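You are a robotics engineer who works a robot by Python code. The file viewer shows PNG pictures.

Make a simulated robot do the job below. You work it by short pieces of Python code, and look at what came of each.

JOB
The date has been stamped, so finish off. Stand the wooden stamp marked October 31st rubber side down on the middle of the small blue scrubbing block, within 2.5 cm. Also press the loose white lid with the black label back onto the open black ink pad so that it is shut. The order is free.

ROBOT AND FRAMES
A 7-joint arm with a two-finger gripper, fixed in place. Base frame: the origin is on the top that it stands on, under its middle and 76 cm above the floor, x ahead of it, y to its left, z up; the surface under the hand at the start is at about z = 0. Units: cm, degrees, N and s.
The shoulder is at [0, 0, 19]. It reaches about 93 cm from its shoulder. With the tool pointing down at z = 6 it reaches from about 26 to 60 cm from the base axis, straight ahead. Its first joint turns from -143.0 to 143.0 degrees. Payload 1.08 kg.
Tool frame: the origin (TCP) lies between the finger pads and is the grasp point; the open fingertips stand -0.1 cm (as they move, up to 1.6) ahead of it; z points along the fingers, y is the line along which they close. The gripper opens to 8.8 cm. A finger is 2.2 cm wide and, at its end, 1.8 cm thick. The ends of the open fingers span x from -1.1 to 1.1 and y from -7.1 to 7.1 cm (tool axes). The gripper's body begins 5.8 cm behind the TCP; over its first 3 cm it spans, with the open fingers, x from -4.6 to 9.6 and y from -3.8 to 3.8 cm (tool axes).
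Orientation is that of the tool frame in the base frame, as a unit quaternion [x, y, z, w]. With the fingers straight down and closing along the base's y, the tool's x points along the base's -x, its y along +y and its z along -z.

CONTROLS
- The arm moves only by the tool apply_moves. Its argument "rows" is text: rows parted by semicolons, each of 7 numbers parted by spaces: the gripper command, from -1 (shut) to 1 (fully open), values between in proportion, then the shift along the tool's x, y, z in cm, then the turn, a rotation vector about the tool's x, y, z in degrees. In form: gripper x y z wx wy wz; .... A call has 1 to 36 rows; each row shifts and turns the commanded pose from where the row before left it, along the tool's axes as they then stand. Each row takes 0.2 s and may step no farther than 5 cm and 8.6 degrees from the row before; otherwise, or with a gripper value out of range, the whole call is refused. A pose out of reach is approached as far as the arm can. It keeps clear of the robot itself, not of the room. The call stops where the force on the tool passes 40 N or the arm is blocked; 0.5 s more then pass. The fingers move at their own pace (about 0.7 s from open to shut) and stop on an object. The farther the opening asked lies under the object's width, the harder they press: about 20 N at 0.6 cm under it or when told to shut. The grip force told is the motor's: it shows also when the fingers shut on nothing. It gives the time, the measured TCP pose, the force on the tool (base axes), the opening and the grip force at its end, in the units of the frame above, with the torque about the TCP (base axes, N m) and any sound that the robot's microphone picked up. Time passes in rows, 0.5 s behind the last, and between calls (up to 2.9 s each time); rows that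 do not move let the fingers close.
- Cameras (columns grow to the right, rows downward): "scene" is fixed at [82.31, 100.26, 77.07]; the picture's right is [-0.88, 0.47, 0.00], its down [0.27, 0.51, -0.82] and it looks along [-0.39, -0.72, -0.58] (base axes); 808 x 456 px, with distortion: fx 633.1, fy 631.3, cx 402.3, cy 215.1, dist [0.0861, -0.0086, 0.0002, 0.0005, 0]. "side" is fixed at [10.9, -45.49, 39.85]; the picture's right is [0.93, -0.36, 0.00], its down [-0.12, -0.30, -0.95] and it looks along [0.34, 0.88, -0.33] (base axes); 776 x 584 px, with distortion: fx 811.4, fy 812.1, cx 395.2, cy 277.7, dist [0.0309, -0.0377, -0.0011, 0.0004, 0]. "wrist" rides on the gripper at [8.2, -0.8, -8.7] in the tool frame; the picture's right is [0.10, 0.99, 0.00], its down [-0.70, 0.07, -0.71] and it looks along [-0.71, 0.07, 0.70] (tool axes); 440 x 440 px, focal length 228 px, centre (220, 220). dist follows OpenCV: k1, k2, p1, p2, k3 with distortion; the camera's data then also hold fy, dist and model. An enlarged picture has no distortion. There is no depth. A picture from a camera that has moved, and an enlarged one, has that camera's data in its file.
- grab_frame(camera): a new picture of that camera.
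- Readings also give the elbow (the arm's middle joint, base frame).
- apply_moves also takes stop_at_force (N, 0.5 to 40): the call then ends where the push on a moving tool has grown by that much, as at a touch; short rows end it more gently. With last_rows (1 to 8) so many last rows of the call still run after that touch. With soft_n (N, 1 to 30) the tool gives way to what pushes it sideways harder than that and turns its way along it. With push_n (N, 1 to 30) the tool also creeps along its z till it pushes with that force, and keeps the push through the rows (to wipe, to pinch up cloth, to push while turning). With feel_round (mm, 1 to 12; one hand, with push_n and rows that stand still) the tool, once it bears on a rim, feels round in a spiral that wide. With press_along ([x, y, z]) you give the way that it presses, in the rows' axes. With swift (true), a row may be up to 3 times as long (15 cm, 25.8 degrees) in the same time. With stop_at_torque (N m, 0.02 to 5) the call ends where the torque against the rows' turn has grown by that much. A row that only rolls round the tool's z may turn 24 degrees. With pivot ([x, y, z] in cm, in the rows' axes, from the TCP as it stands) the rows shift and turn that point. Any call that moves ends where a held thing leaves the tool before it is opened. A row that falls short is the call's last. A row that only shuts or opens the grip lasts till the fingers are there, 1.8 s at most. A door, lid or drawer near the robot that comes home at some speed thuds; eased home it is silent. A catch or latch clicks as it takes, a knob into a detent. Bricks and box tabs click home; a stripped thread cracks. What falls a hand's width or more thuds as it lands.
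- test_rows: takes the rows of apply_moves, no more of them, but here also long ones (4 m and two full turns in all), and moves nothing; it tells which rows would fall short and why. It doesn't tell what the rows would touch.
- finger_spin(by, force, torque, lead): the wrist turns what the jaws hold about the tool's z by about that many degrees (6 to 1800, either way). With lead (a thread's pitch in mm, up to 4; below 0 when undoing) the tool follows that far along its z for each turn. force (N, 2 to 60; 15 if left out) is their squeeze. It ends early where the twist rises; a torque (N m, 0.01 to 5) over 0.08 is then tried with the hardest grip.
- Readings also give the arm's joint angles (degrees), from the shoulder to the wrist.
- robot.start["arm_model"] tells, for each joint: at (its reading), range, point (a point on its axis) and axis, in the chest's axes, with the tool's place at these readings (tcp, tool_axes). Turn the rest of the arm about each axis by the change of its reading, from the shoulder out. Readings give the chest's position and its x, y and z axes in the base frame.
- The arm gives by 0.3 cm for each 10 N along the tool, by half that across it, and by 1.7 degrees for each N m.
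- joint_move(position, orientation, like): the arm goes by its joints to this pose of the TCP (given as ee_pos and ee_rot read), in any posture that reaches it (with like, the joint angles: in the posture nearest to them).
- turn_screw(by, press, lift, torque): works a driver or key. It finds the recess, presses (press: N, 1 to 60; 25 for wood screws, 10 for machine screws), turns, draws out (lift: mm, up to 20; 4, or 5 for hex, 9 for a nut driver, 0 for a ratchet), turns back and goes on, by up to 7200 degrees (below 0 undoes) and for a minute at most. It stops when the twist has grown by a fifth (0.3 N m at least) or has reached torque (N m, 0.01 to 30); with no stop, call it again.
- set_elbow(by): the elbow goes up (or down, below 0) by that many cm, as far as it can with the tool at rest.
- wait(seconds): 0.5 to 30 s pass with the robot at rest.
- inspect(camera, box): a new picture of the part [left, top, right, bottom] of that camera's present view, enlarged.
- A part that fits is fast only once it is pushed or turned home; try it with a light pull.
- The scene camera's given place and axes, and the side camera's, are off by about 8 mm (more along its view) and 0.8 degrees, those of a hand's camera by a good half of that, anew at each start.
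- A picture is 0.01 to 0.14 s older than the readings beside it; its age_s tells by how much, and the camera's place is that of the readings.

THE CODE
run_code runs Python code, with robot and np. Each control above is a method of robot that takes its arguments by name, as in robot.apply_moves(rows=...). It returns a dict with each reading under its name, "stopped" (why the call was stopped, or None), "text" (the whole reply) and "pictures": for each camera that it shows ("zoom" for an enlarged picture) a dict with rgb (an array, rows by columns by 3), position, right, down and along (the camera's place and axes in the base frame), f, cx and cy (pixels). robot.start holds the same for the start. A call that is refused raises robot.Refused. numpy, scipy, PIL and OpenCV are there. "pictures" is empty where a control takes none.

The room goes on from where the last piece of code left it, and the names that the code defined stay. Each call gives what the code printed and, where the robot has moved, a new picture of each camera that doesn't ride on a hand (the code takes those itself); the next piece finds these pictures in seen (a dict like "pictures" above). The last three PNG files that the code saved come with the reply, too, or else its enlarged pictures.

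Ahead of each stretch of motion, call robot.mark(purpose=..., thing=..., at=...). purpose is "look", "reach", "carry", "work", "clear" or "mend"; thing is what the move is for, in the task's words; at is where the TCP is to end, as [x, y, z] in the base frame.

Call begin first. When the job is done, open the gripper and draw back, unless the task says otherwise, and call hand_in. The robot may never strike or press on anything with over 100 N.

Request:
begin()

```text
The code runs in /workdir/runs/start0.
time_s: 0.0
ee_pos: [49.12, 17.67, 30.02]
ee_rot: [0.0, 1.0, 0.001, 0.0]
ft_force: [0.0, 0.1, 0.2]
wrist_torque: [-0.01, 0.01, -0.01]
finger_gap: 8.81
grasp_force: 0.0
joint angles: [-21.2, 17.0, 1.0, 8.8, -1.2, 31.3, 19.6]
elbow: [31.26, 11.24, 54.05]
chest position: [0.14, -0.05, 27.39]
chest axes: [[1.0, 0.0002, 0.0], [-0.0002, 1.0, 0.0], [0.0, 0.0, 1.0]]
at 0 s; pictures: scene, side
```

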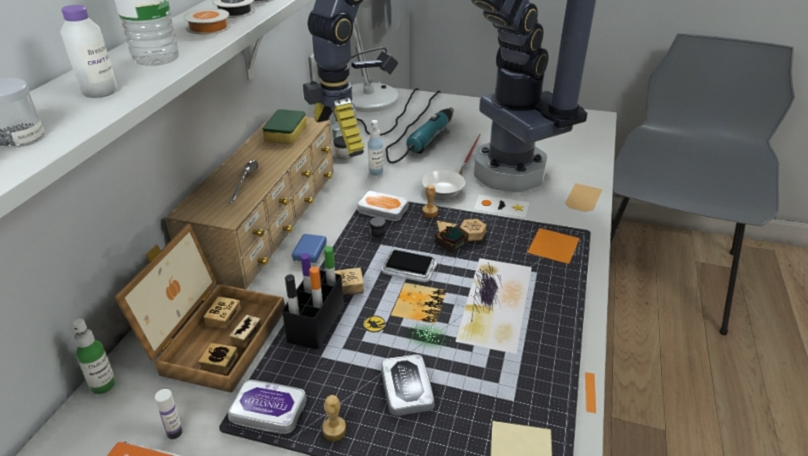

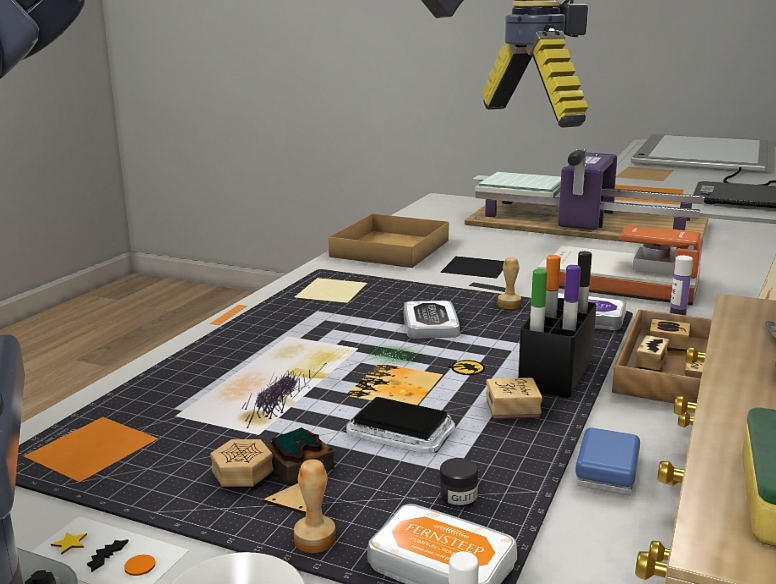

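```python
from PIL import Image
print(robot.start.keys())
print(robot.start['arm_model'])
for k,v in robot.start['pictures'].items():
    print(k,{a:b for a,b in v.items() if a!='rgb'})
def save(p,name,sc=1):
    im=Image.fromarray(np.asarray(p['rgb']).astype(np.uint8))
    if sc!=1: im=im.resize((int(im.width*sc),int(im.height*sc)),Image.LANCZOS)
    im.save(name)
r=robot.grab_frame(camera='wrist'); W0=r['pictures']['wrist']; save(W0,'w0.png',2)
print({a:b for a,b in W0.items() if a!='rgb'})
r=robot.inspect(camera='side',box=[330,340,660,520]); Z1=r['pictures']['zoom']; save(Z1,'z1.png')
print({a:b for a,b in Z1.items() if a!='rgb'},Z1['rgb'].shape)
r=robot.inspect(camera='scene',box=[270,220,470,430]); Z2=r['pictures']['zoom']; save(Z2,'z2.png')
print({a:b for a,b in Z2.items() if a!='rgb'},Z2['rgb'].shape)
```

```text
dict_keys(['stopped', 'text', 'time_s', 'ee_pos', 'ee_rot', 'ft_force', 'wrist_torque', 'finger_gap', 'grasp_force', 'joint angles', 'elbow', 'chest position', 'chest axes', 'pictures', 'arm_model'])
{'at': [-21.21, 17.0, 0.97, 8.77, -1.22, 31.3, 19.61], 'range': [[-141.0, 141.0], [-24.0, 37.0], [-36.0, 36.0], [-17.0, 37.0], [-164.0, 164.0], [-39.0, 39.0], [-172.0, 172.0]], 'point': [[0.0, 0.0, -8.5], [4.45, 1.73, 10.01], [12.61, 4.79, 17.06], [31.41, 11.31, 26.68], [36.67, 13.18, 27.06], [49.15, 17.63, 20.06], [49.15, 17.63, 14.06]], 'axis': [[0.0, 0.0, -1.0], [-1.0855, 2.7967, 0.0], [1.173, 0.4553, -1.5546], [-1.3483, 3.7649, 0.0853], [0.9398, 0.335, 0.0678], [-1.0074, 2.8258, 0.0001], [-0.0001, 0.0, -1.0]], 'slides': [False, False, False, False, False, False, False], 'tcp': [49.14, 17.63, 2.57], 'tool_axes': [[-1.0, -0.0002, 0.0001], [-0.0002, 1.0, 0.0], [-0.0001, 0.0, -1.0]]}
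scene {'position': array([ 82.31, 100.26,  77.07]), 'right': array([-0.8809,  0.4732,  0.    ]), 'down': array([ 0.2732,  0.5086, -0.8165]), 'along': array([-0.3864, -0.7193, -0.5773]), 'f': 633.1, 'cx': 402.3, 'cy': 215.1, 'fy': 631.3, 'dist': array([ 0.0861, -0.0086,  0.0002,  0.0005,  0.    ]), 'model': 'radial', 'age_s': 0.078}
wrist {'position': array([41.02, 16.72, 38.68]), 'right': array([-0.1035,  0.9947, -0.    ]), 'down': array([0.7011, 0.073 , 0.7093]), 'along': array([ 0.7055,  0.0734, -0.7049]), 'f': 227.8, 'cx': 220.0, 'cy': 220.0, 'age_s': 0.026}
side {'position': array([ 10.9 , -45.49,  39.85]), 'right': array([ 0.9317, -0.3632,  0.    ]), 'down': array([-0.1182, -0.3032, -0.9456]), 'along': array([ 0.3435,  0.881 , -0.3254]), 'f': 811.4, 'cx': 395.2, 'cy': 277.7, 'fy': 812.1, 'dist': array([ 0.0309, -0.0377, -0.0011,  0.0004,  0.    ]), 'model': 'radial', 'age_s': 0.072}
{'position': array([41.02, 16.72, 38.68]), 'right': array([-0.1035,  0.9947, -0.    ]), 'down': array([0.7011, 0.073 , 0.7093]), 'along': array([ 0.7055,  0.0734, -0.7049]), 'f': 227.8, 'cx': 220.0, 'cy': 220.0, 'age_s': 0.026}
{'position': array([ 10.9 , -45.49,  39.85]), 'right': array([ 0.9317, -0.3632,  0.    ]), 'down': array([-0.1182, -0.3032, -0.9456]), 'along': array([ 0.3435,  0.881 , -0.3254]), 'f': 1912.9, 'cx': 153.7, 'cy': -66.6, 'age_s': 0.072} (584, 776, 3)
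{'position': array([ 82.31, 100.26,  77.07]), 'right': array([-0.8809,  0.4732,  0.    ]), 'down': array([ 0.2732,  0.5086, -0.8165]), 'along': array([-0.3864, -0.7193, -0.5773]), 'f': 1382.4, 'cx': 474.1, 'cy': -10.8, 'age_s': 0.078} (455, 808, 3)
at 0 s; pictures: w0.png, z1.png, z2.png
```

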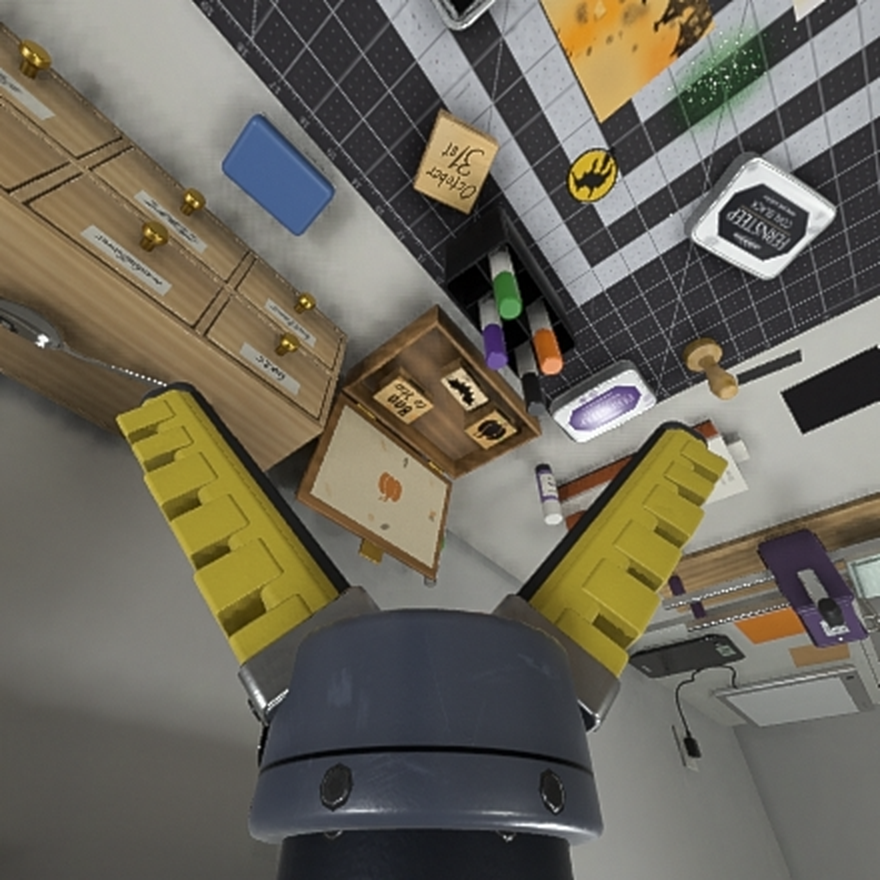

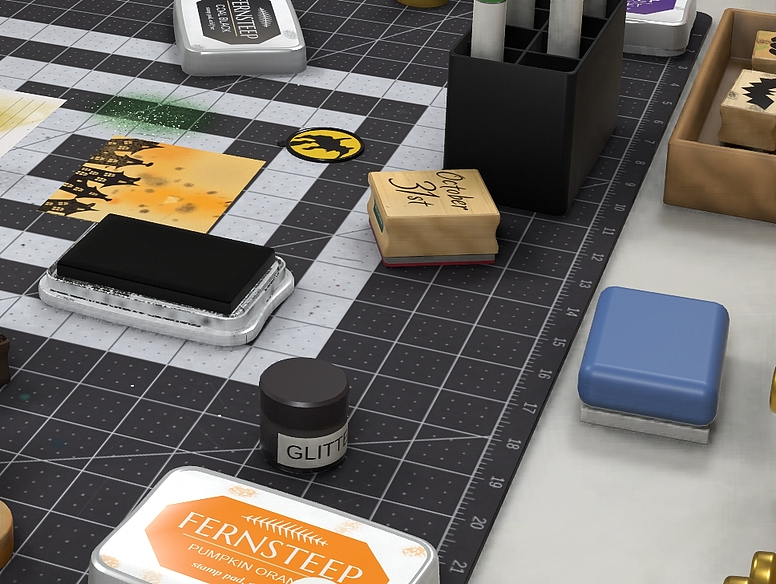

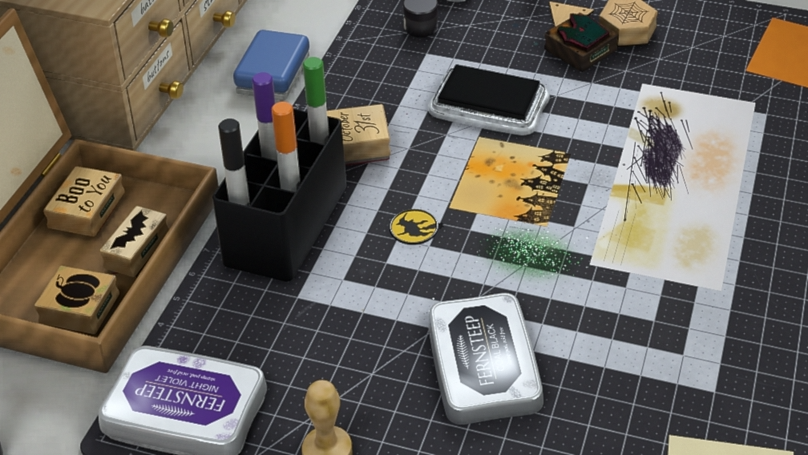

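```python
import cv2
from scipy.spatial.transform import Rotation as Rot
def zoom(cam,box,name):
    r=robot.inspect(camera=cam,box=box); p=r['pictures']['zoom']; save(p,name); return p
def ray(p,u,v):
    fy=p.get('fy',p['f'])
    if 'dist' in p:
        K=np.array([[p['f'],0,p['cx']],[0,fy,p['cy']],[0,0,1]])
        x,y=cv2.undistortPoints(np.array([[[u,v]]],float),K,np.array(p['dist']))[0,0]
    else: x=(u-p['cx'])/p['f']; y=(v-p['cy'])/fy
    d=np.array(p['along'])+x*np.array(p['right'])+y*np.array(p['down'])
    return np.array(p['position'],float),d/np.linalg.norm(d)
def onz(p,u,v,z):
    o,d=ray(p,u,v); return o+d*(z-o[2])/d[2]
def tri(*obs):
    A=np.zeros((3,3));b=np.zeros(3);rs=[]
    for p,u,v in obs:
        o,d=ray(p,u,v);M=np.eye(3)-np.outer(d,d);A+=M;b+=M@o;rs.append((o,M))
    X=np.linalg.solve(A,b)
    return X,[round(float(np.linalg.norm(M@(X-o))),2) for o,M in rs]
def proj(p,X):
    X=np.atleast_2d(X)-np.array(p['position'])
    c=np.stack([X@np.array(p['right']),X@np.array(p['down']),X@np.array(p['along'])],1)
    K=np.array([[p['f'],0,p['cx']],[0,p.get('fy',p['f']),p['cy']],[0,0,1]])
    return cv2.projectPoints(c,np.zeros(3),np.zeros(3),K,np.array(p.get('dist',np.zeros(5)),float))[0][:,0]
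np.set_printoptions(precision=2,suppress=True)
Spad=zoom('side',[335,375,470,475],'a.png')
Sst=zoom('side',[465,355,600,455],'b.png')
Slid=zoom('side',[365,270,500,370],'c.png')
```

```text
at 0 s; pictures: a.png, b.png, c.png
```

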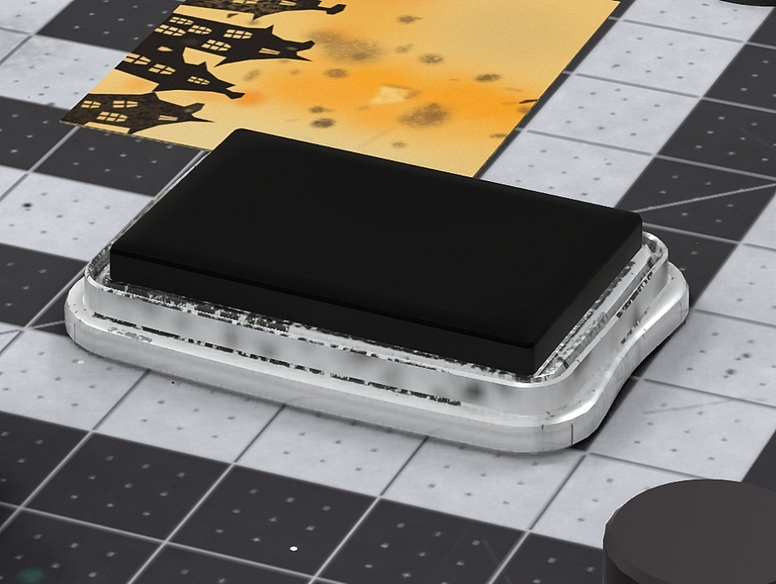

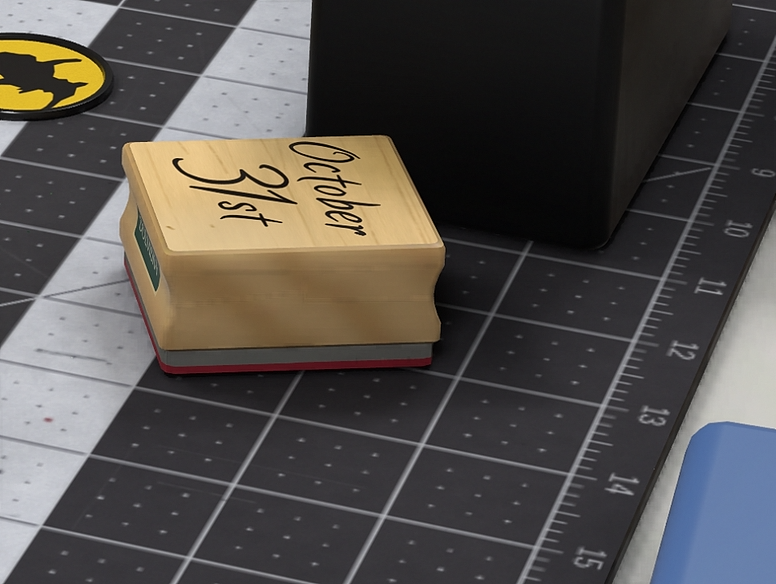

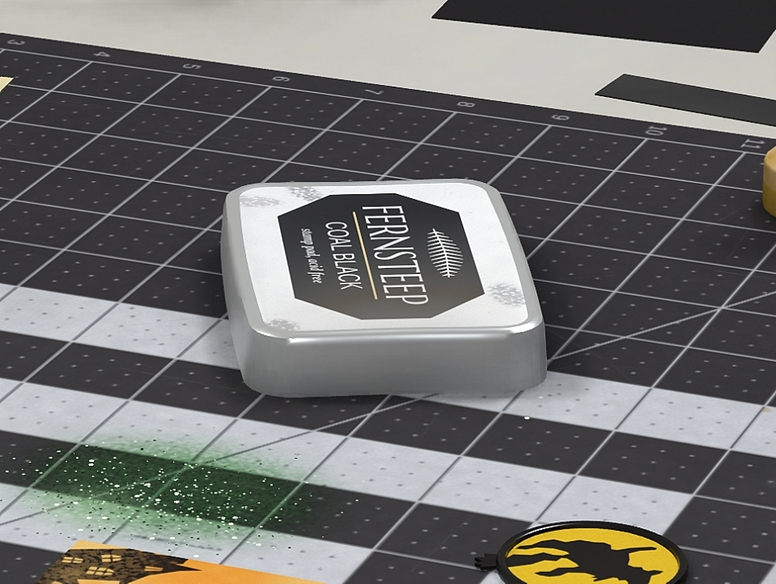

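```python
Cpad=zoom('scene',[345,228,480,304],'a.png')
Cst=zoom('scene',[260,225,395,301],'b.png')
Clid=zoom('scene',[340,346,475,422],'c.png')
```

```text
at 0 s; pictures: a.png, b.png, c.png
```

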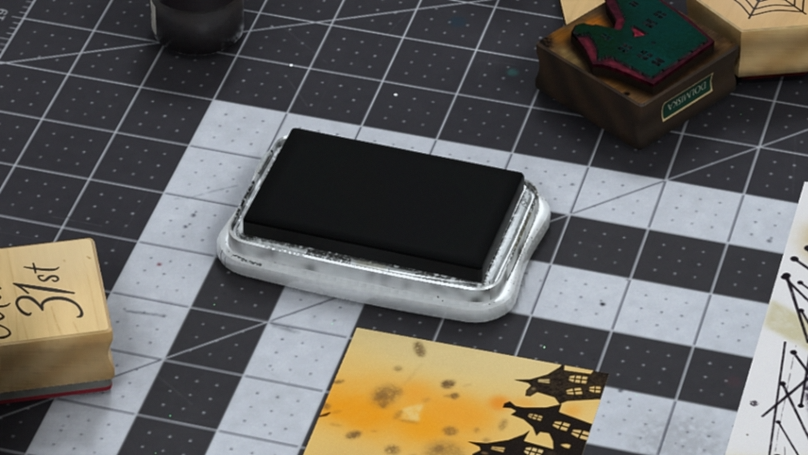

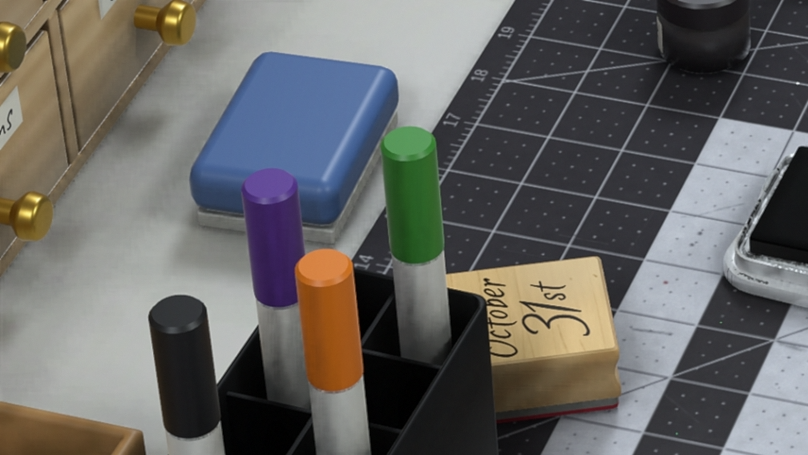

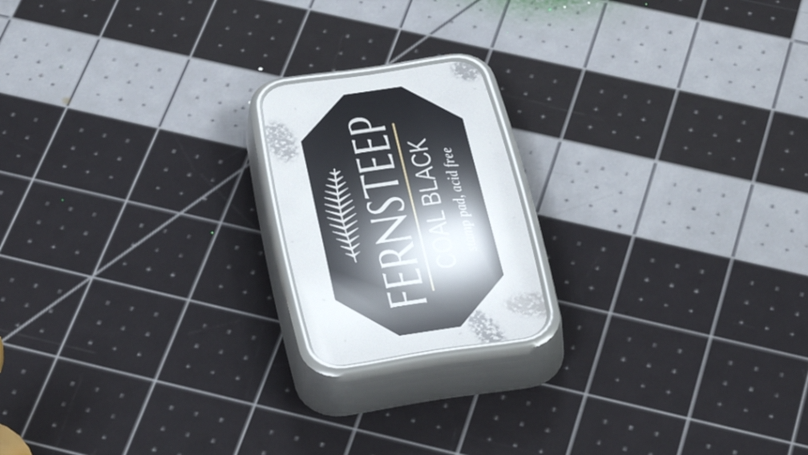

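```python
Wst=zoom('wrist',[188,42,268,122],'a.png'); save(Wst,'a.png',2)
Wbl=zoom('wrist',[100,47,180,127],'b.png'); save(Wbl,'b.png',2)
Wlid=zoom('wrist',[336,64,426,154],'c.png'); save(Wlid,'c.png',2)
print(Wst['rgb'].shape)
```

```text
(440, 440, 3)
at 0 s; pictures: a.png, b.png, c.png
```

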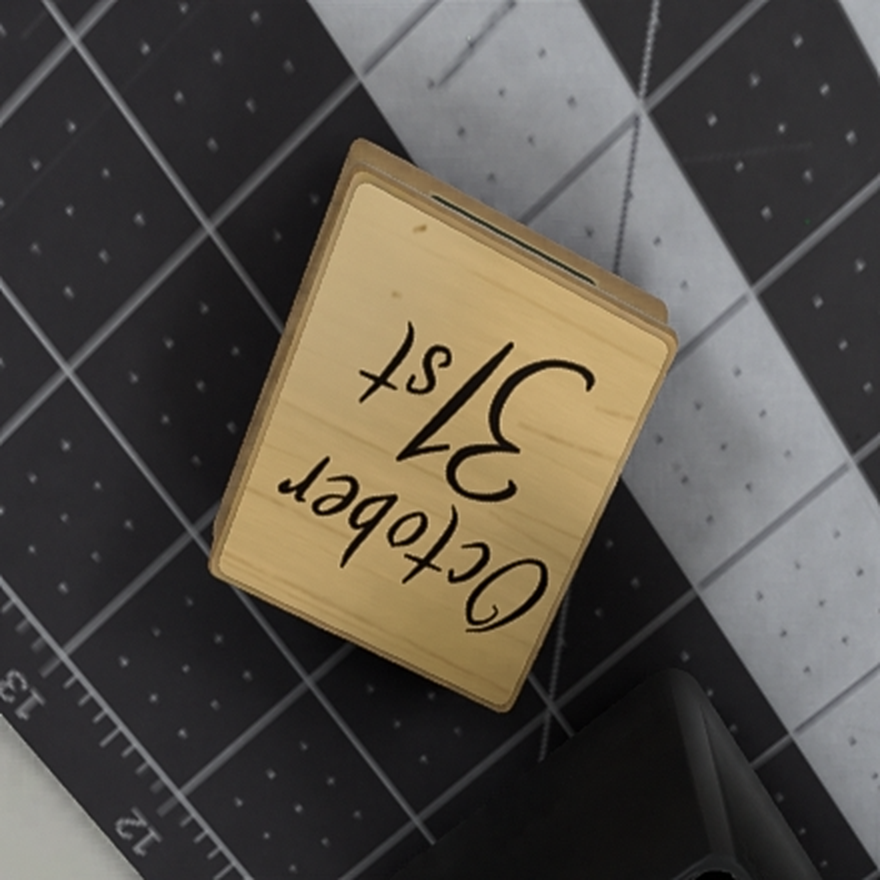

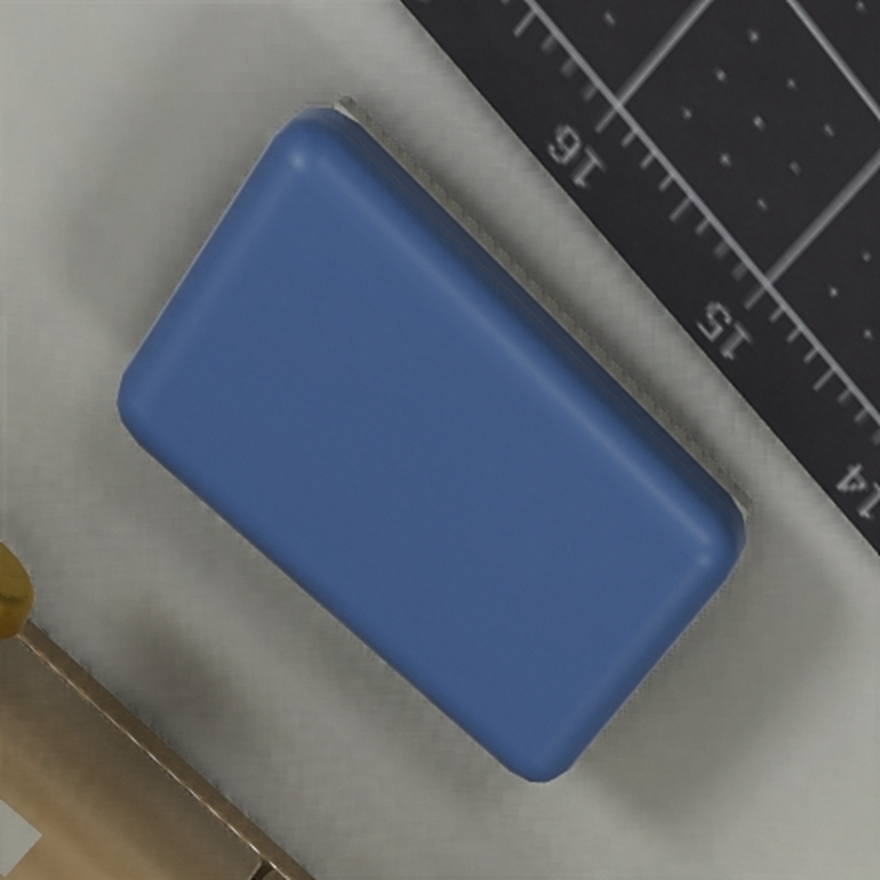

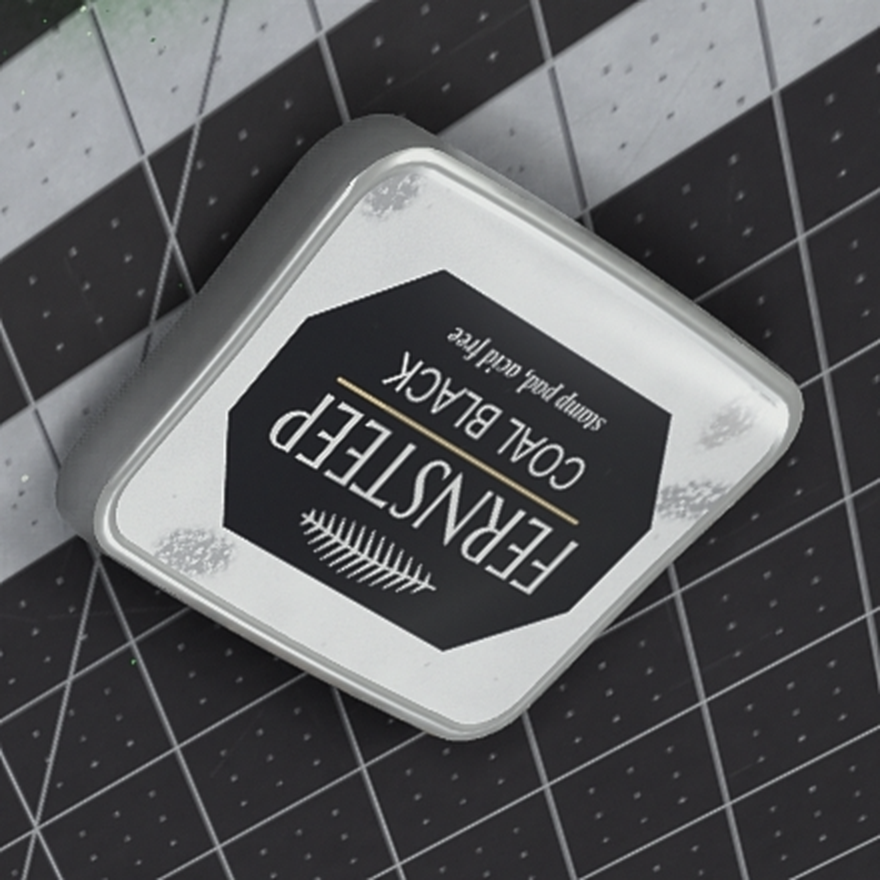

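```python
wl=np.array([(444,270),(671,414),(652,528),(571,610),(443,651),(223,526),(229,413),(308,318)])/2
cl=[(464,120),(503,276),(462,326),(399,336),(335,300),(301,137),(343,94),(403,87)]
sl=[(294,303),(276,209),(326,194),(399,193),(459,211),(484,296),(434,319),(354,319)]
for a,b,c in zip(wl,cl,sl):
    print(tri((Wlid,*a),(Clid,*b),(Slid,*c)), tri((Wlid,*a),(Clid,*b))[0], tri((Slid,*c),(Clid,*b))[0])
ws=np.array([(356,172),(678,340),(510,712),(212,570)])/2
ss=[(165,254),(123,143),(388,136),(444,247)]
cs=[(600,257),(619,349)]
for i in range(4):
    print(tri((Wst,*ws[i]),(Sst,*ss[i])), tri((Wst,*ws[i]),(Sst,*ss[i]),(Cst,*cs[i])) if i<2 else '')
sp=[(110,249),(236,127),(642,211),(534,347)]
cp=[(524,172),(483,270),(243,222),(292,127)]
for a,b in zip(sp,cp): print(tri((Spad,*a),(Cpad,*b)))
def ortho(p,z,x0=10,x1=75,y0=-15,y1=70,s=10):
    # picture: up = +x, left=+y
    xs=np.arange(x1,x0,-1/s); ys=np.arange(y1,y0,-1/s)
    Y,X=np.meshgrid(ys,xs); P=np.stack([X.ravel(),Y.ravel(),np.full(X.size,z)],1)
    uv=proj(p,P).astype(np.float32).reshape(X.shape+(2,))
    return cv2.remap(np.asarray(p['rgb']).astype(np.uint8),uv[...,0],uv[...,1],cv2.INTER_CUBIC)
S0=robot.start['pictures']['side'];C0=robot.start['pictures']['scene']
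for n,p in zip('abc',(S0,C0,W0)): Image.fromarray(ortho(p,0.2)).save(n+'.png')
```

```text
(array([48.56, 42.24,  0.97]), [0.65, 0.08, 0.57]) [48.8  42.11  0.89] [48.29 42.43  1.03]
(array([50.17, 47.13,  1.1 ]), [0.66, 0.09, 0.62]) [50.41 46.97  0.9 ] [49.96 47.42  1.23]
(array([51.82, 47.98,  1.05]), [0.67, 0.06, 0.62]) [52.08 47.83  0.95] [51.55 48.19  1.11]
(array([53.33, 47.49,  1.04]), [0.57, 0.09, 0.5]) [53.54 47.36  0.94] [53.12 47.69  1.11]
(array([54.18, 45.78,  1.06]), [0.63, 0.08, 0.58]) [54.42 45.64  0.93] [53.95 46.04  1.13]
(array([52.53, 40.83,  1.1 ]), [0.63, 0.06, 0.59]) [52.79 40.68  1.01] [52.3  41.05  1.14]
(array([50.9 , 40.02,  1.07]), [0.6, 0.08, 0.55]) [51.13 39.88  0.94] [50.69 40.26  1.13]
(array([49.38, 40.55,  1.06]), [0.7, 0.07, 0.68]) [49.66 40.39  0.92] [49.12 40.82  1.14]
(array([46.58, 17.65,  2.65]), [0.61, 0.61]) (array([46.74, 17.89,  2.26]), [0.66, 0.64, 0.22])
(array([47.89, 21.78,  2.62]), [0.59, 0.59]) (array([48.06, 22.04,  2.24]), [0.63, 0.63, 0.19])
(array([52.42, 20.32,  2.68]), [0.54, 0.54]) 
(array([51.09, 16.2 ,  2.69]), [0.53, 0.53]) 
(array([32.84, 20.88,  1.48]), [0.3, 0.3])
(array([36.35, 24.36,  1.45]), [0.29, 0.29])
(array([41.8 , 18.93,  1.47]), [0.32, 0.32])
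(array([38.24, 15.4 ,  1.46]), [0.31, 0.31])
at 0 s; pictures: a.png, b.png, c.png
```

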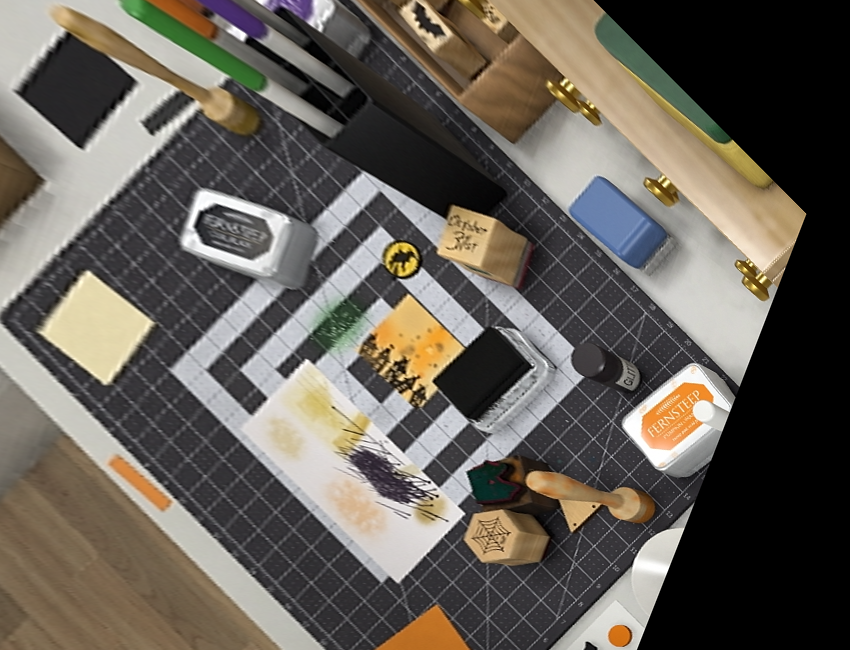

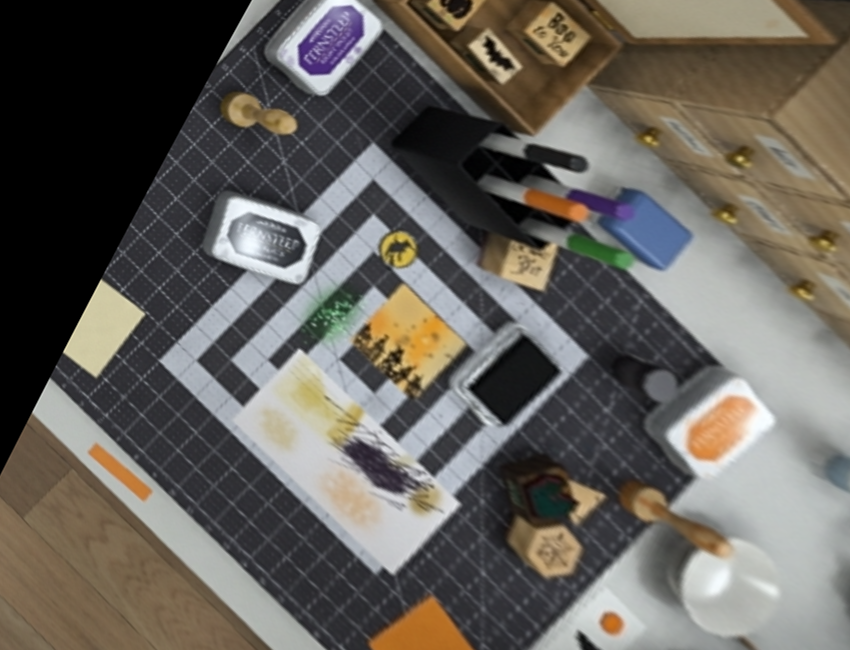

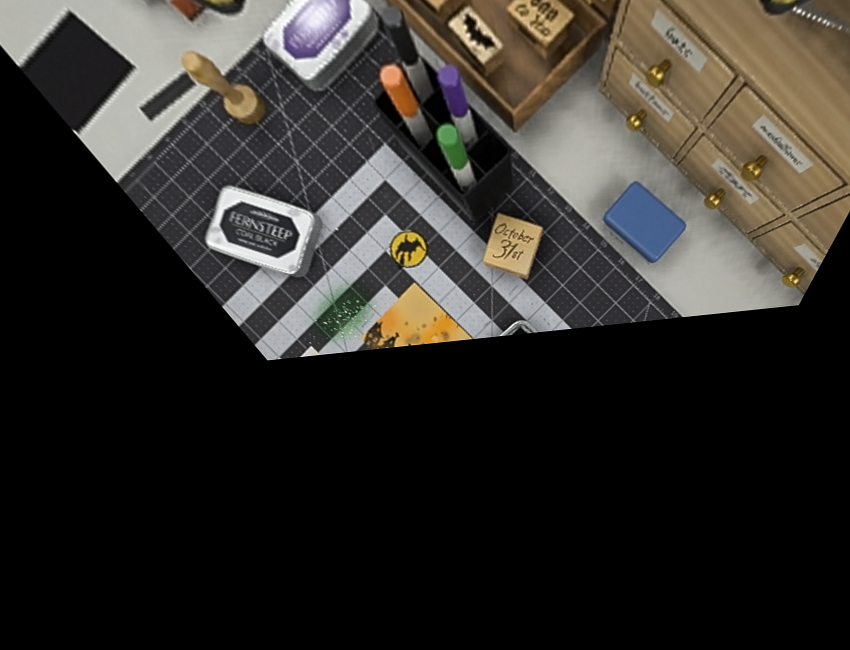

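```python
from scipy.optimize import least_squares
from scipy import ndimage as ndi
par={'side':np.zeros(6),'scene':np.zeros(6),'wrist':np.zeros(6),'mat':np.array([39.3,32.3,0.1,45.5,2.54])}
def cor(p,cam,P=None):
    P=P or par; c=P[cam]
    R=np.stack([p['right'],p['down'],p['along']],1).astype(float)
    U,_,Vt=np.linalg.svd(R);R=U@Vt
    R2=R@Rot.from_rotvec(np.radians(c[:3])).as_matrix()
    q=dict(p);q['position']=np.array(p['position'])+R@c[3:];q['right'],q['down'],q['along']=R2.T
    return q
def m2b(ij,P=None):
    P=P or par; x,y,z,a,s=P['mat']; a=np.radians(a); ij=np.atleast_2d(ij)*s
    return np.stack([x+ij[:,0]*np.cos(a)-ij[:,1]*np.sin(a),y+ij[:,0]*np.sin(a)+ij[:,1]*np.cos(a),np.full(len(ij),z)],1)
def pj(p,X):
    if 'dist' in p: return proj(p,X)
    X=np.atleast_2d(X)-p['position']; z=X@p['along']
    return np.stack([p['cx']+p['f']*(X@p['right'])/z,p['cy']+p['f']*(X@p['down'])/z],1)
def pack(P): return np.concatenate([P[k] for k in ('side','scene','wrist','mat')])
def unpack(v): return {'side':v[:6],'scene':v[6:12],'wrist':v[12:18],'mat':v[18:23]}
def solve(obs,sig=0.0005,extra=None):
    global par
    def res(v):
        P=unpack(v);r=[]
        for cam,p,ij,uv in obs:
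            r.append(((pj(cor(p,cam,P),m2b(ij,P))-uv)/p['f']/sig).ravel())
        r=np.concatenate(r); r=np.sign(r)*np.sqrt(2*(np.sqrt(1+r*r)-1))
        pr=[P['side']/[.5,.5,.5,.5,.5,.9],P['scene']/[.5,.5,.5,.5,.5,.9],P['wrist']/[.3,.3,.3,.3,.3,.45],[(P['mat'][2]-0.1)/.25,(P['mat'][4]-2.54)/.02]]
        return np.concatenate([r]+pr+([extra(P)] if extra else []))
    s=least_squares(res,pack(par)); par=unpack(s.x)
    sd=unpack(np.sqrt(np.diag(np.linalg.inv(s.jac.T@s.jac))))
    for k in par: print(k,np.round(par[k],3).tolist(),'+-',sd[k])
    for cam in ('side','scene','wrist'):
        e=[np.linalg.norm(pj(cor(p,c),m2b(ij))-uv,axis=1)/p['f']*1000 for c,p,ij,uv in obs if c==cam]
        if e: e=np.concatenate(e);print(cam,len(e),'mrad med/90',np.percentile(e,[50,90]))
def o2uv(p,pts): return proj(p,np.array([[75-v/10,70-u/10,0.2] for u,v in pts]))
obs0=[('scene',C0,np.array([(6,-6),(6,6),(-6,-6),(-6,6),(4,-4),(4,4)]),o2uv(C0,[(373,145),(160,359),(588,355),(378,570),(374,215),(232,359)])),
('side',S0,np.array([(6,6),(-6,6),(4,-4),(4,4),(5,-5)]),o2uv(S0,[(170,371),(385,581),(372,234),(240,371),(371,201)])),
('wrist',W0,np.array([(6,-6),(5,-5),(4,-4),(3,-3)]),o2uv(W0,[(385,143),(386,178),(386,212),(386,248)]))]
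solve(obs0,sig=0.002)
def synth(I,J):
    m=np.maximum(abs(I),abs(J)); v=np.where((m<6)&(np.floor(m)%2==1),0.72,0.24)
    ln=(abs(I-np.round(I))<0.017)|(abs(J-np.round(J))<0.017)
    return np.where(ln,0.52,v).astype(np.float32)
def detect(p,cam,search=0.25,half=0.3,st=0.01,thr=0.8):
    q=cor(p,cam); g=cv2.cvtColor(np.asarray(p['rgb']).astype(np.uint8),cv2.COLOR_RGB2GRAY).astype(np.float32)
    H,W=g.shape; IJ=[];UV=[]
    n=int(round(half/st));m=int(round(search/st))
    a=np.arange(-n,n+1)*st;b=np.arange(-n-m,n+m+1)*st
    for i in range(-11,12):
      for j in range(-8,9):
        X=m2b([(i,j)])
        if (X[0]-q['position'])@q['along']<3: continue
        c=pj(q,m2b([(i+s*b[-1],j+t*b[-1]) for s in(-1,1) for t in(-1,1)]))
        if c.min()<1 or c[:,0].max()>W-1 or c[:,1].max()>H-1: continue
        I,J=np.meshgrid(i+b,j+b); uv=(pj(q,m2b(np.stack([I.ravel(),J.ravel()],1)))-0.5).astype(np.float32).reshape(I.shape+(2,))
        pt=cv2.remap(g,uv[...,0],uv[...,1],cv2.INTER_LINEAR)
        I,J=np.meshgrid(i+a,j+a); t=cv2.GaussianBlur(synth(I,J),(0,0),1.5)
        cc=cv2.matchTemplate(cv2.GaussianBlur(pt,(0,0),1.0),t,cv2.TM_CCOEFF_NORMED)
        y,x=np.unravel_index(cc.argmax(),cc.shape)
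        need=0.96 if max(abs(i),abs(j))<=6 else thr
        if cc[y,x]<need or min(x,y)<1 or max(x,y)>2*m-1: continue
        dx=0.5*(cc[y,x-1]-cc[y,x+1])/(cc[y,x-1]-2*cc[y,x]+cc[y,x+1]);dy=0.5*(cc[y-1,x]-cc[y+1,x])/(cc[y-1,x]-2*cc[y,x]+cc[y+1,x])
        IJ.append((i,j));UV.append(pj(q,m2b([(i+(x+dx-m)*st,j+(y+dy-m)*st)]))[0])
    return (cam,p,np.array(IJ,float).reshape(-1,2),np.array(UV).reshape(-1,2))
def zz(cam,box): return robot.inspect(camera=cam,box=box)['pictures']['zoom']
tiles=[]
for x in (0,200,400):
    for y in (250,400): tiles.append(('side',zz('side',[x,y,x+240,y+180])))
for x in (215,400):
    for y in (195,270,340): tiles.append(('scene',zz('scene',[x,y,x+205,y+115])))
for x,y in ((95,0),(200,0),(300,0),(200,90),(300,90)): tiles.append(('wrist',zz('wrist',[x,y,x+140,y+140])))
for it in range(2):
    obs=[o for o in (detect(p,c,search=0.3 if it==0 else 0.1) for c,p in tiles) if len(o[2])]
    solve(obs)
```

```text
side [-0.035, 0.595, 0.256, 0.498, -0.084, -1.298] +- [0.25 0.29 0.32 0.44 0.42 0.68]
scene [0.037, -0.074, 0.037, -0.182, -0.084, 0.318] +- [0.24 0.27 0.36 0.44 0.43 0.67]
wrist [0.025, 0.215, 0.085, 0.27, 0.002, -0.415] +- [0.28 0.28 0.28 0.28 0.27 0.36]
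mat [39.288, 31.904, -0.046, 45.54, 2.519] +- [0.36 0.36 0.22 0.39 0.01]
side 5 mrad med/90 [3.98 5.97]
scene 6 mrad med/90 [0.79 1.43]
wrist 4 mrad med/90 [1.16 2.13]
side [0.318, -0.006, 0.201, 0.699, 0.392, -0.58] +- [0.02 0.16 0.06 0.33 0.19 0.45]
scene [0.463, 0.099, 0.304, -0.233, 0.36, 0.71] +- [0.02 0.14 0.1  0.36 0.23 0.55]
wrist [0.061, -0.168, -0.079, 0.249, -0.037, -0.706] +- [0.04 0.12 0.12 0.25 0.22 0.26]
mat [38.851, 31.836, 0.148, 45.091, 2.542] +- [0.26 0.26 0.2  0.17 0.01]
side 155 mrad med/90 [0.12 0.35]
scene 246 mrad med/90 [0.09 0.24]
wrist 95 mrad med/90 [0.31 0.76]
side [0.336, -0.011, 0.184, 0.699, 0.41, -0.568] +- [0.01 0.16 0.06 0.33 0.19 0.45]
scene [0.466, 0.1, 0.308, -0.233, 0.362, 0.7] +- [0.02 0.14 0.1  0.36 0.23 0.55]
wrist [0.057, -0.167, -0.075, 0.249, -0.037, -0.708] +- [0.03 0.12 0.12 0.25 0.22 0.26]
mat [38.853, 31.839, 0.152, 45.088, 2.542] +- [0.26 0.26 0.2  0.17 0.01]
side 193 mrad med/90 [0.07 0.2 ]
scene 266 mrad med/90 [0.08 0.24]
wrist 107 mrad med/90 [0.32 0.77]
at 0 s; pictures: 028_zoom.png, 029_zoom.png, 030_zoom.png
```

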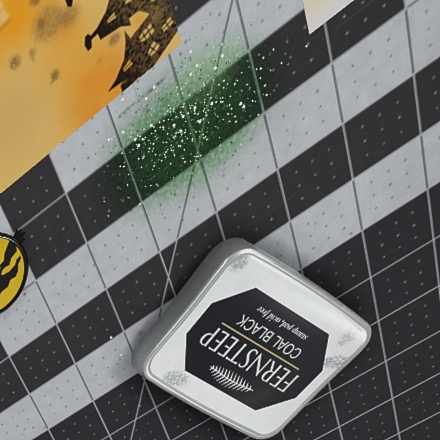

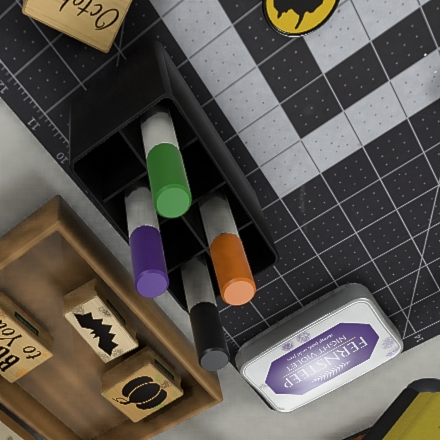

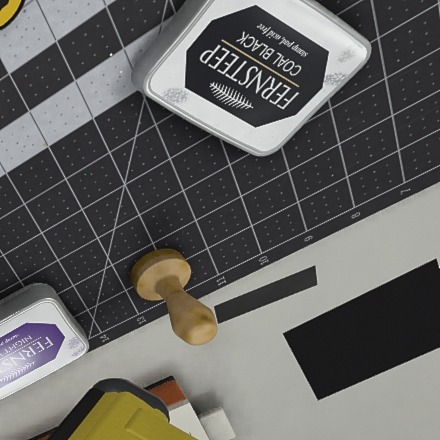

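```python
def T(*o): return tri(*[(cor(p,c),u,v) for c,p,u,v in o])
def report():
    L=np.array([T(('wrist',Wlid,*a),('scene',Clid,*b),('side',Slid,*c))[0] for a,b,c in zip(wl,cl,sl)])
    d=(L[1]-L[0])+(L[4]-L[5])+(L[2]-L[7])+(L[3]-L[6])
    print('lid',L.mean(0),np.degrees(np.arctan2(d[1],d[0])),L[:,2])
    St=np.array([T(('wrist',Wst,*ws[i]),('side',Sst,*ss[i]))[0] for i in range(4)])
    d=St[3]-St[0]+St[2]-St[1]
    print('stamp',St,St.mean(0),np.degrees(np.arctan2(d[1],d[0])),np.linalg.norm(d)/2,np.linalg.norm(St[1]-St[0]+St[2]-St[3])/2)
    Pd=np.array([T(('side',Spad,*a),('scene',Cpad,*b))[0] for a,b in zip(sp,cp)])
    d=Pd[0]-Pd[3]+Pd[1]-Pd[2]
    print('pad',Pd,Pd.mean(0),np.degrees(np.arctan2(d[1],d[0])),np.linalg.norm(d)/2,np.linalg.norm(Pd[1]-Pd[0]+Pd[2]-Pd[3])/2)
report()
Sg=zoom('side',[440,0,630,143],'a.png')
Cg=zoom('scene',[245,60,425,162],'b.png')
Wg=zoom('wrist',[40,150,380,440],'c.png');save(Wg,'c.png',2)
```

```text
lid [51.31 43.62  1.52] 71.68267973287873 [1.44 1.59 1.53 1.52 1.53 1.55 1.52 1.52]
stamp [[46.63 17.5   2.6 ]
 [47.97 21.69  2.58]
 [52.59 20.23  2.54]
 [51.22 16.03  2.55]] [49.6  18.86  2.57] -17.600147086016655 4.829640509916358 4.410169381030016
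pad [[32.96 20.26  1.81]
 [36.48 23.74  1.78]
 [41.84 18.2   1.8 ]
 [38.28 14.67  1.79]] [37.39 19.22  1.8 ] 133.81954021031598 7.712456714147069 4.978851656861483
at 0 s; pictures: a.png, b.png, c.png
```

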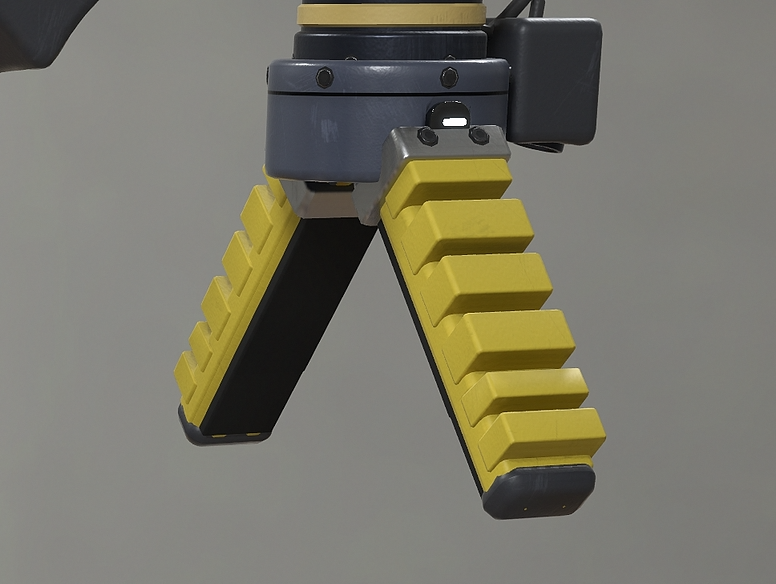

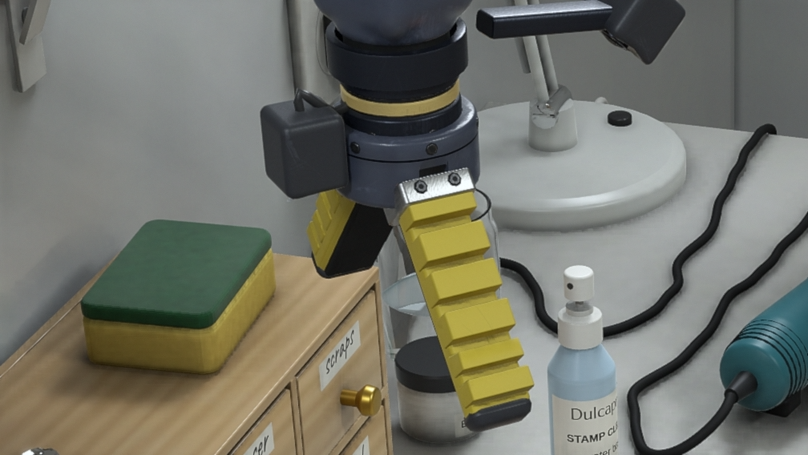

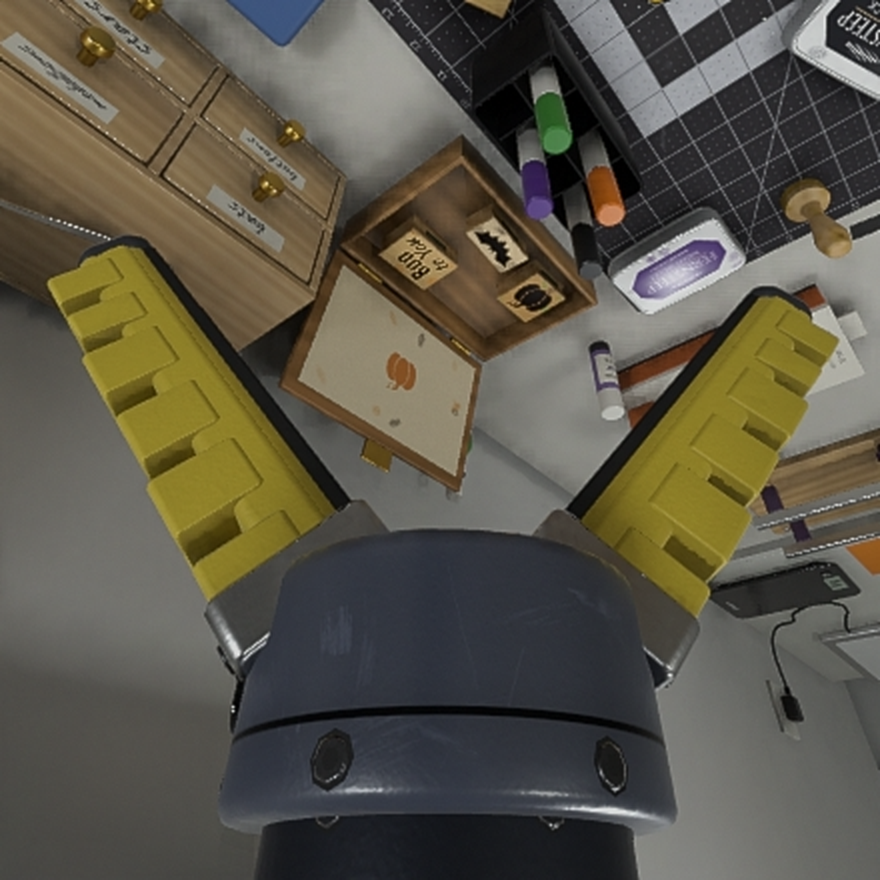

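```python
def onx(p,u,v,x):
    o,d=ray(p,u,v); return o+d*(x-o[0])/d[0]
tcp=np.array(robot.start['ee_pos'])
sg=cor(Sg,'side');cg=cor(Cg,'scene')
for dz in (0,6,7,9,10,11): print(dz,pj(sg,tcp+[0,0,dz]),pj(cg,tcp+[0,0,dz]))
for nm,uv,x in [('far top L',(303,218),-1.1),('far bot L',(200,428),-1.1),('far top R',(378,228),1.1),('far bot R',(272,430),1.1),('far cap',(192,444),-1.1),('near top',(381,230),-1.1),('near bot',(482,495),-1.1),('near cap',(490,516),-1.1),('near outer',(503,443),-1.1),('near outer R',(607,437),1.1)]:
    print(nm,onx(sg,*uv,tcp[0]+x)-tcp)
print('screw',T(('side',Sg,324,77),('wrist',Wg,166,380))[0]-tcp)
# markers
for nm,s,c in [('green',(539.5,270),(409,141)),('purple',(572,267),(270,184)),('orange',(553,257),(324,266)),('black',(585,253),(178,312))]:
    print(nm,T(('side',S0,*s),('scene',Cst,*c)))
Sbl=zoom('side',[550,390,710,510],'a.png')
Sho=zoom('side',[440,230,776,483],'b.png')
Wch=zoom('wrist',[0,0,310,310],'c.png');save(Wch,'c.png',2)
```

```text
0 [[363.88 473.27]] [[420.6  343.57]]
6 [[377.84 188.  ]] [[409.85 184.69]]
7 [[380.24 138.94]] [[407.99 157.1 ]]
9 [[385.11  39.48]] [[404.18 100.9 ]]
10 [[387.57 -10.94]] [[402.25  72.28]]
11 [[390.06 -61.83]] [[400.29  43.31]]
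far top L [-1.1   1.2   5.35]
far bot L [-1.1   5.61  0.42]
far top R [1.1  1.77 5.05]
far bot R [1.1  6.16 0.21]
far cap [-1.1   5.98  0.01]
near top [-1.1  -2.07  5.28]
near bot [-1.1  -6.48  0.41]
near cap [-1.1  -6.82  0.04]
near outer [-1.1  -7.12  1.5 ]
near outer R [ 1.1  -7.43  1.55]
screw [-2.14 -1.27  8.29]
green (array([54.3 , 22.74, 13.43]), [0.01, 0.01])
purple (array([58.21, 22.61, 13.33]), [0.06, 0.06])
orange (array([58.25, 26.45, 13.32]), [0.03, 0.03])
black (array([62.25, 26.37, 13.33]), [0.0, 0.0])
at 0 s; pictures: a.png, b.png, c.png
```

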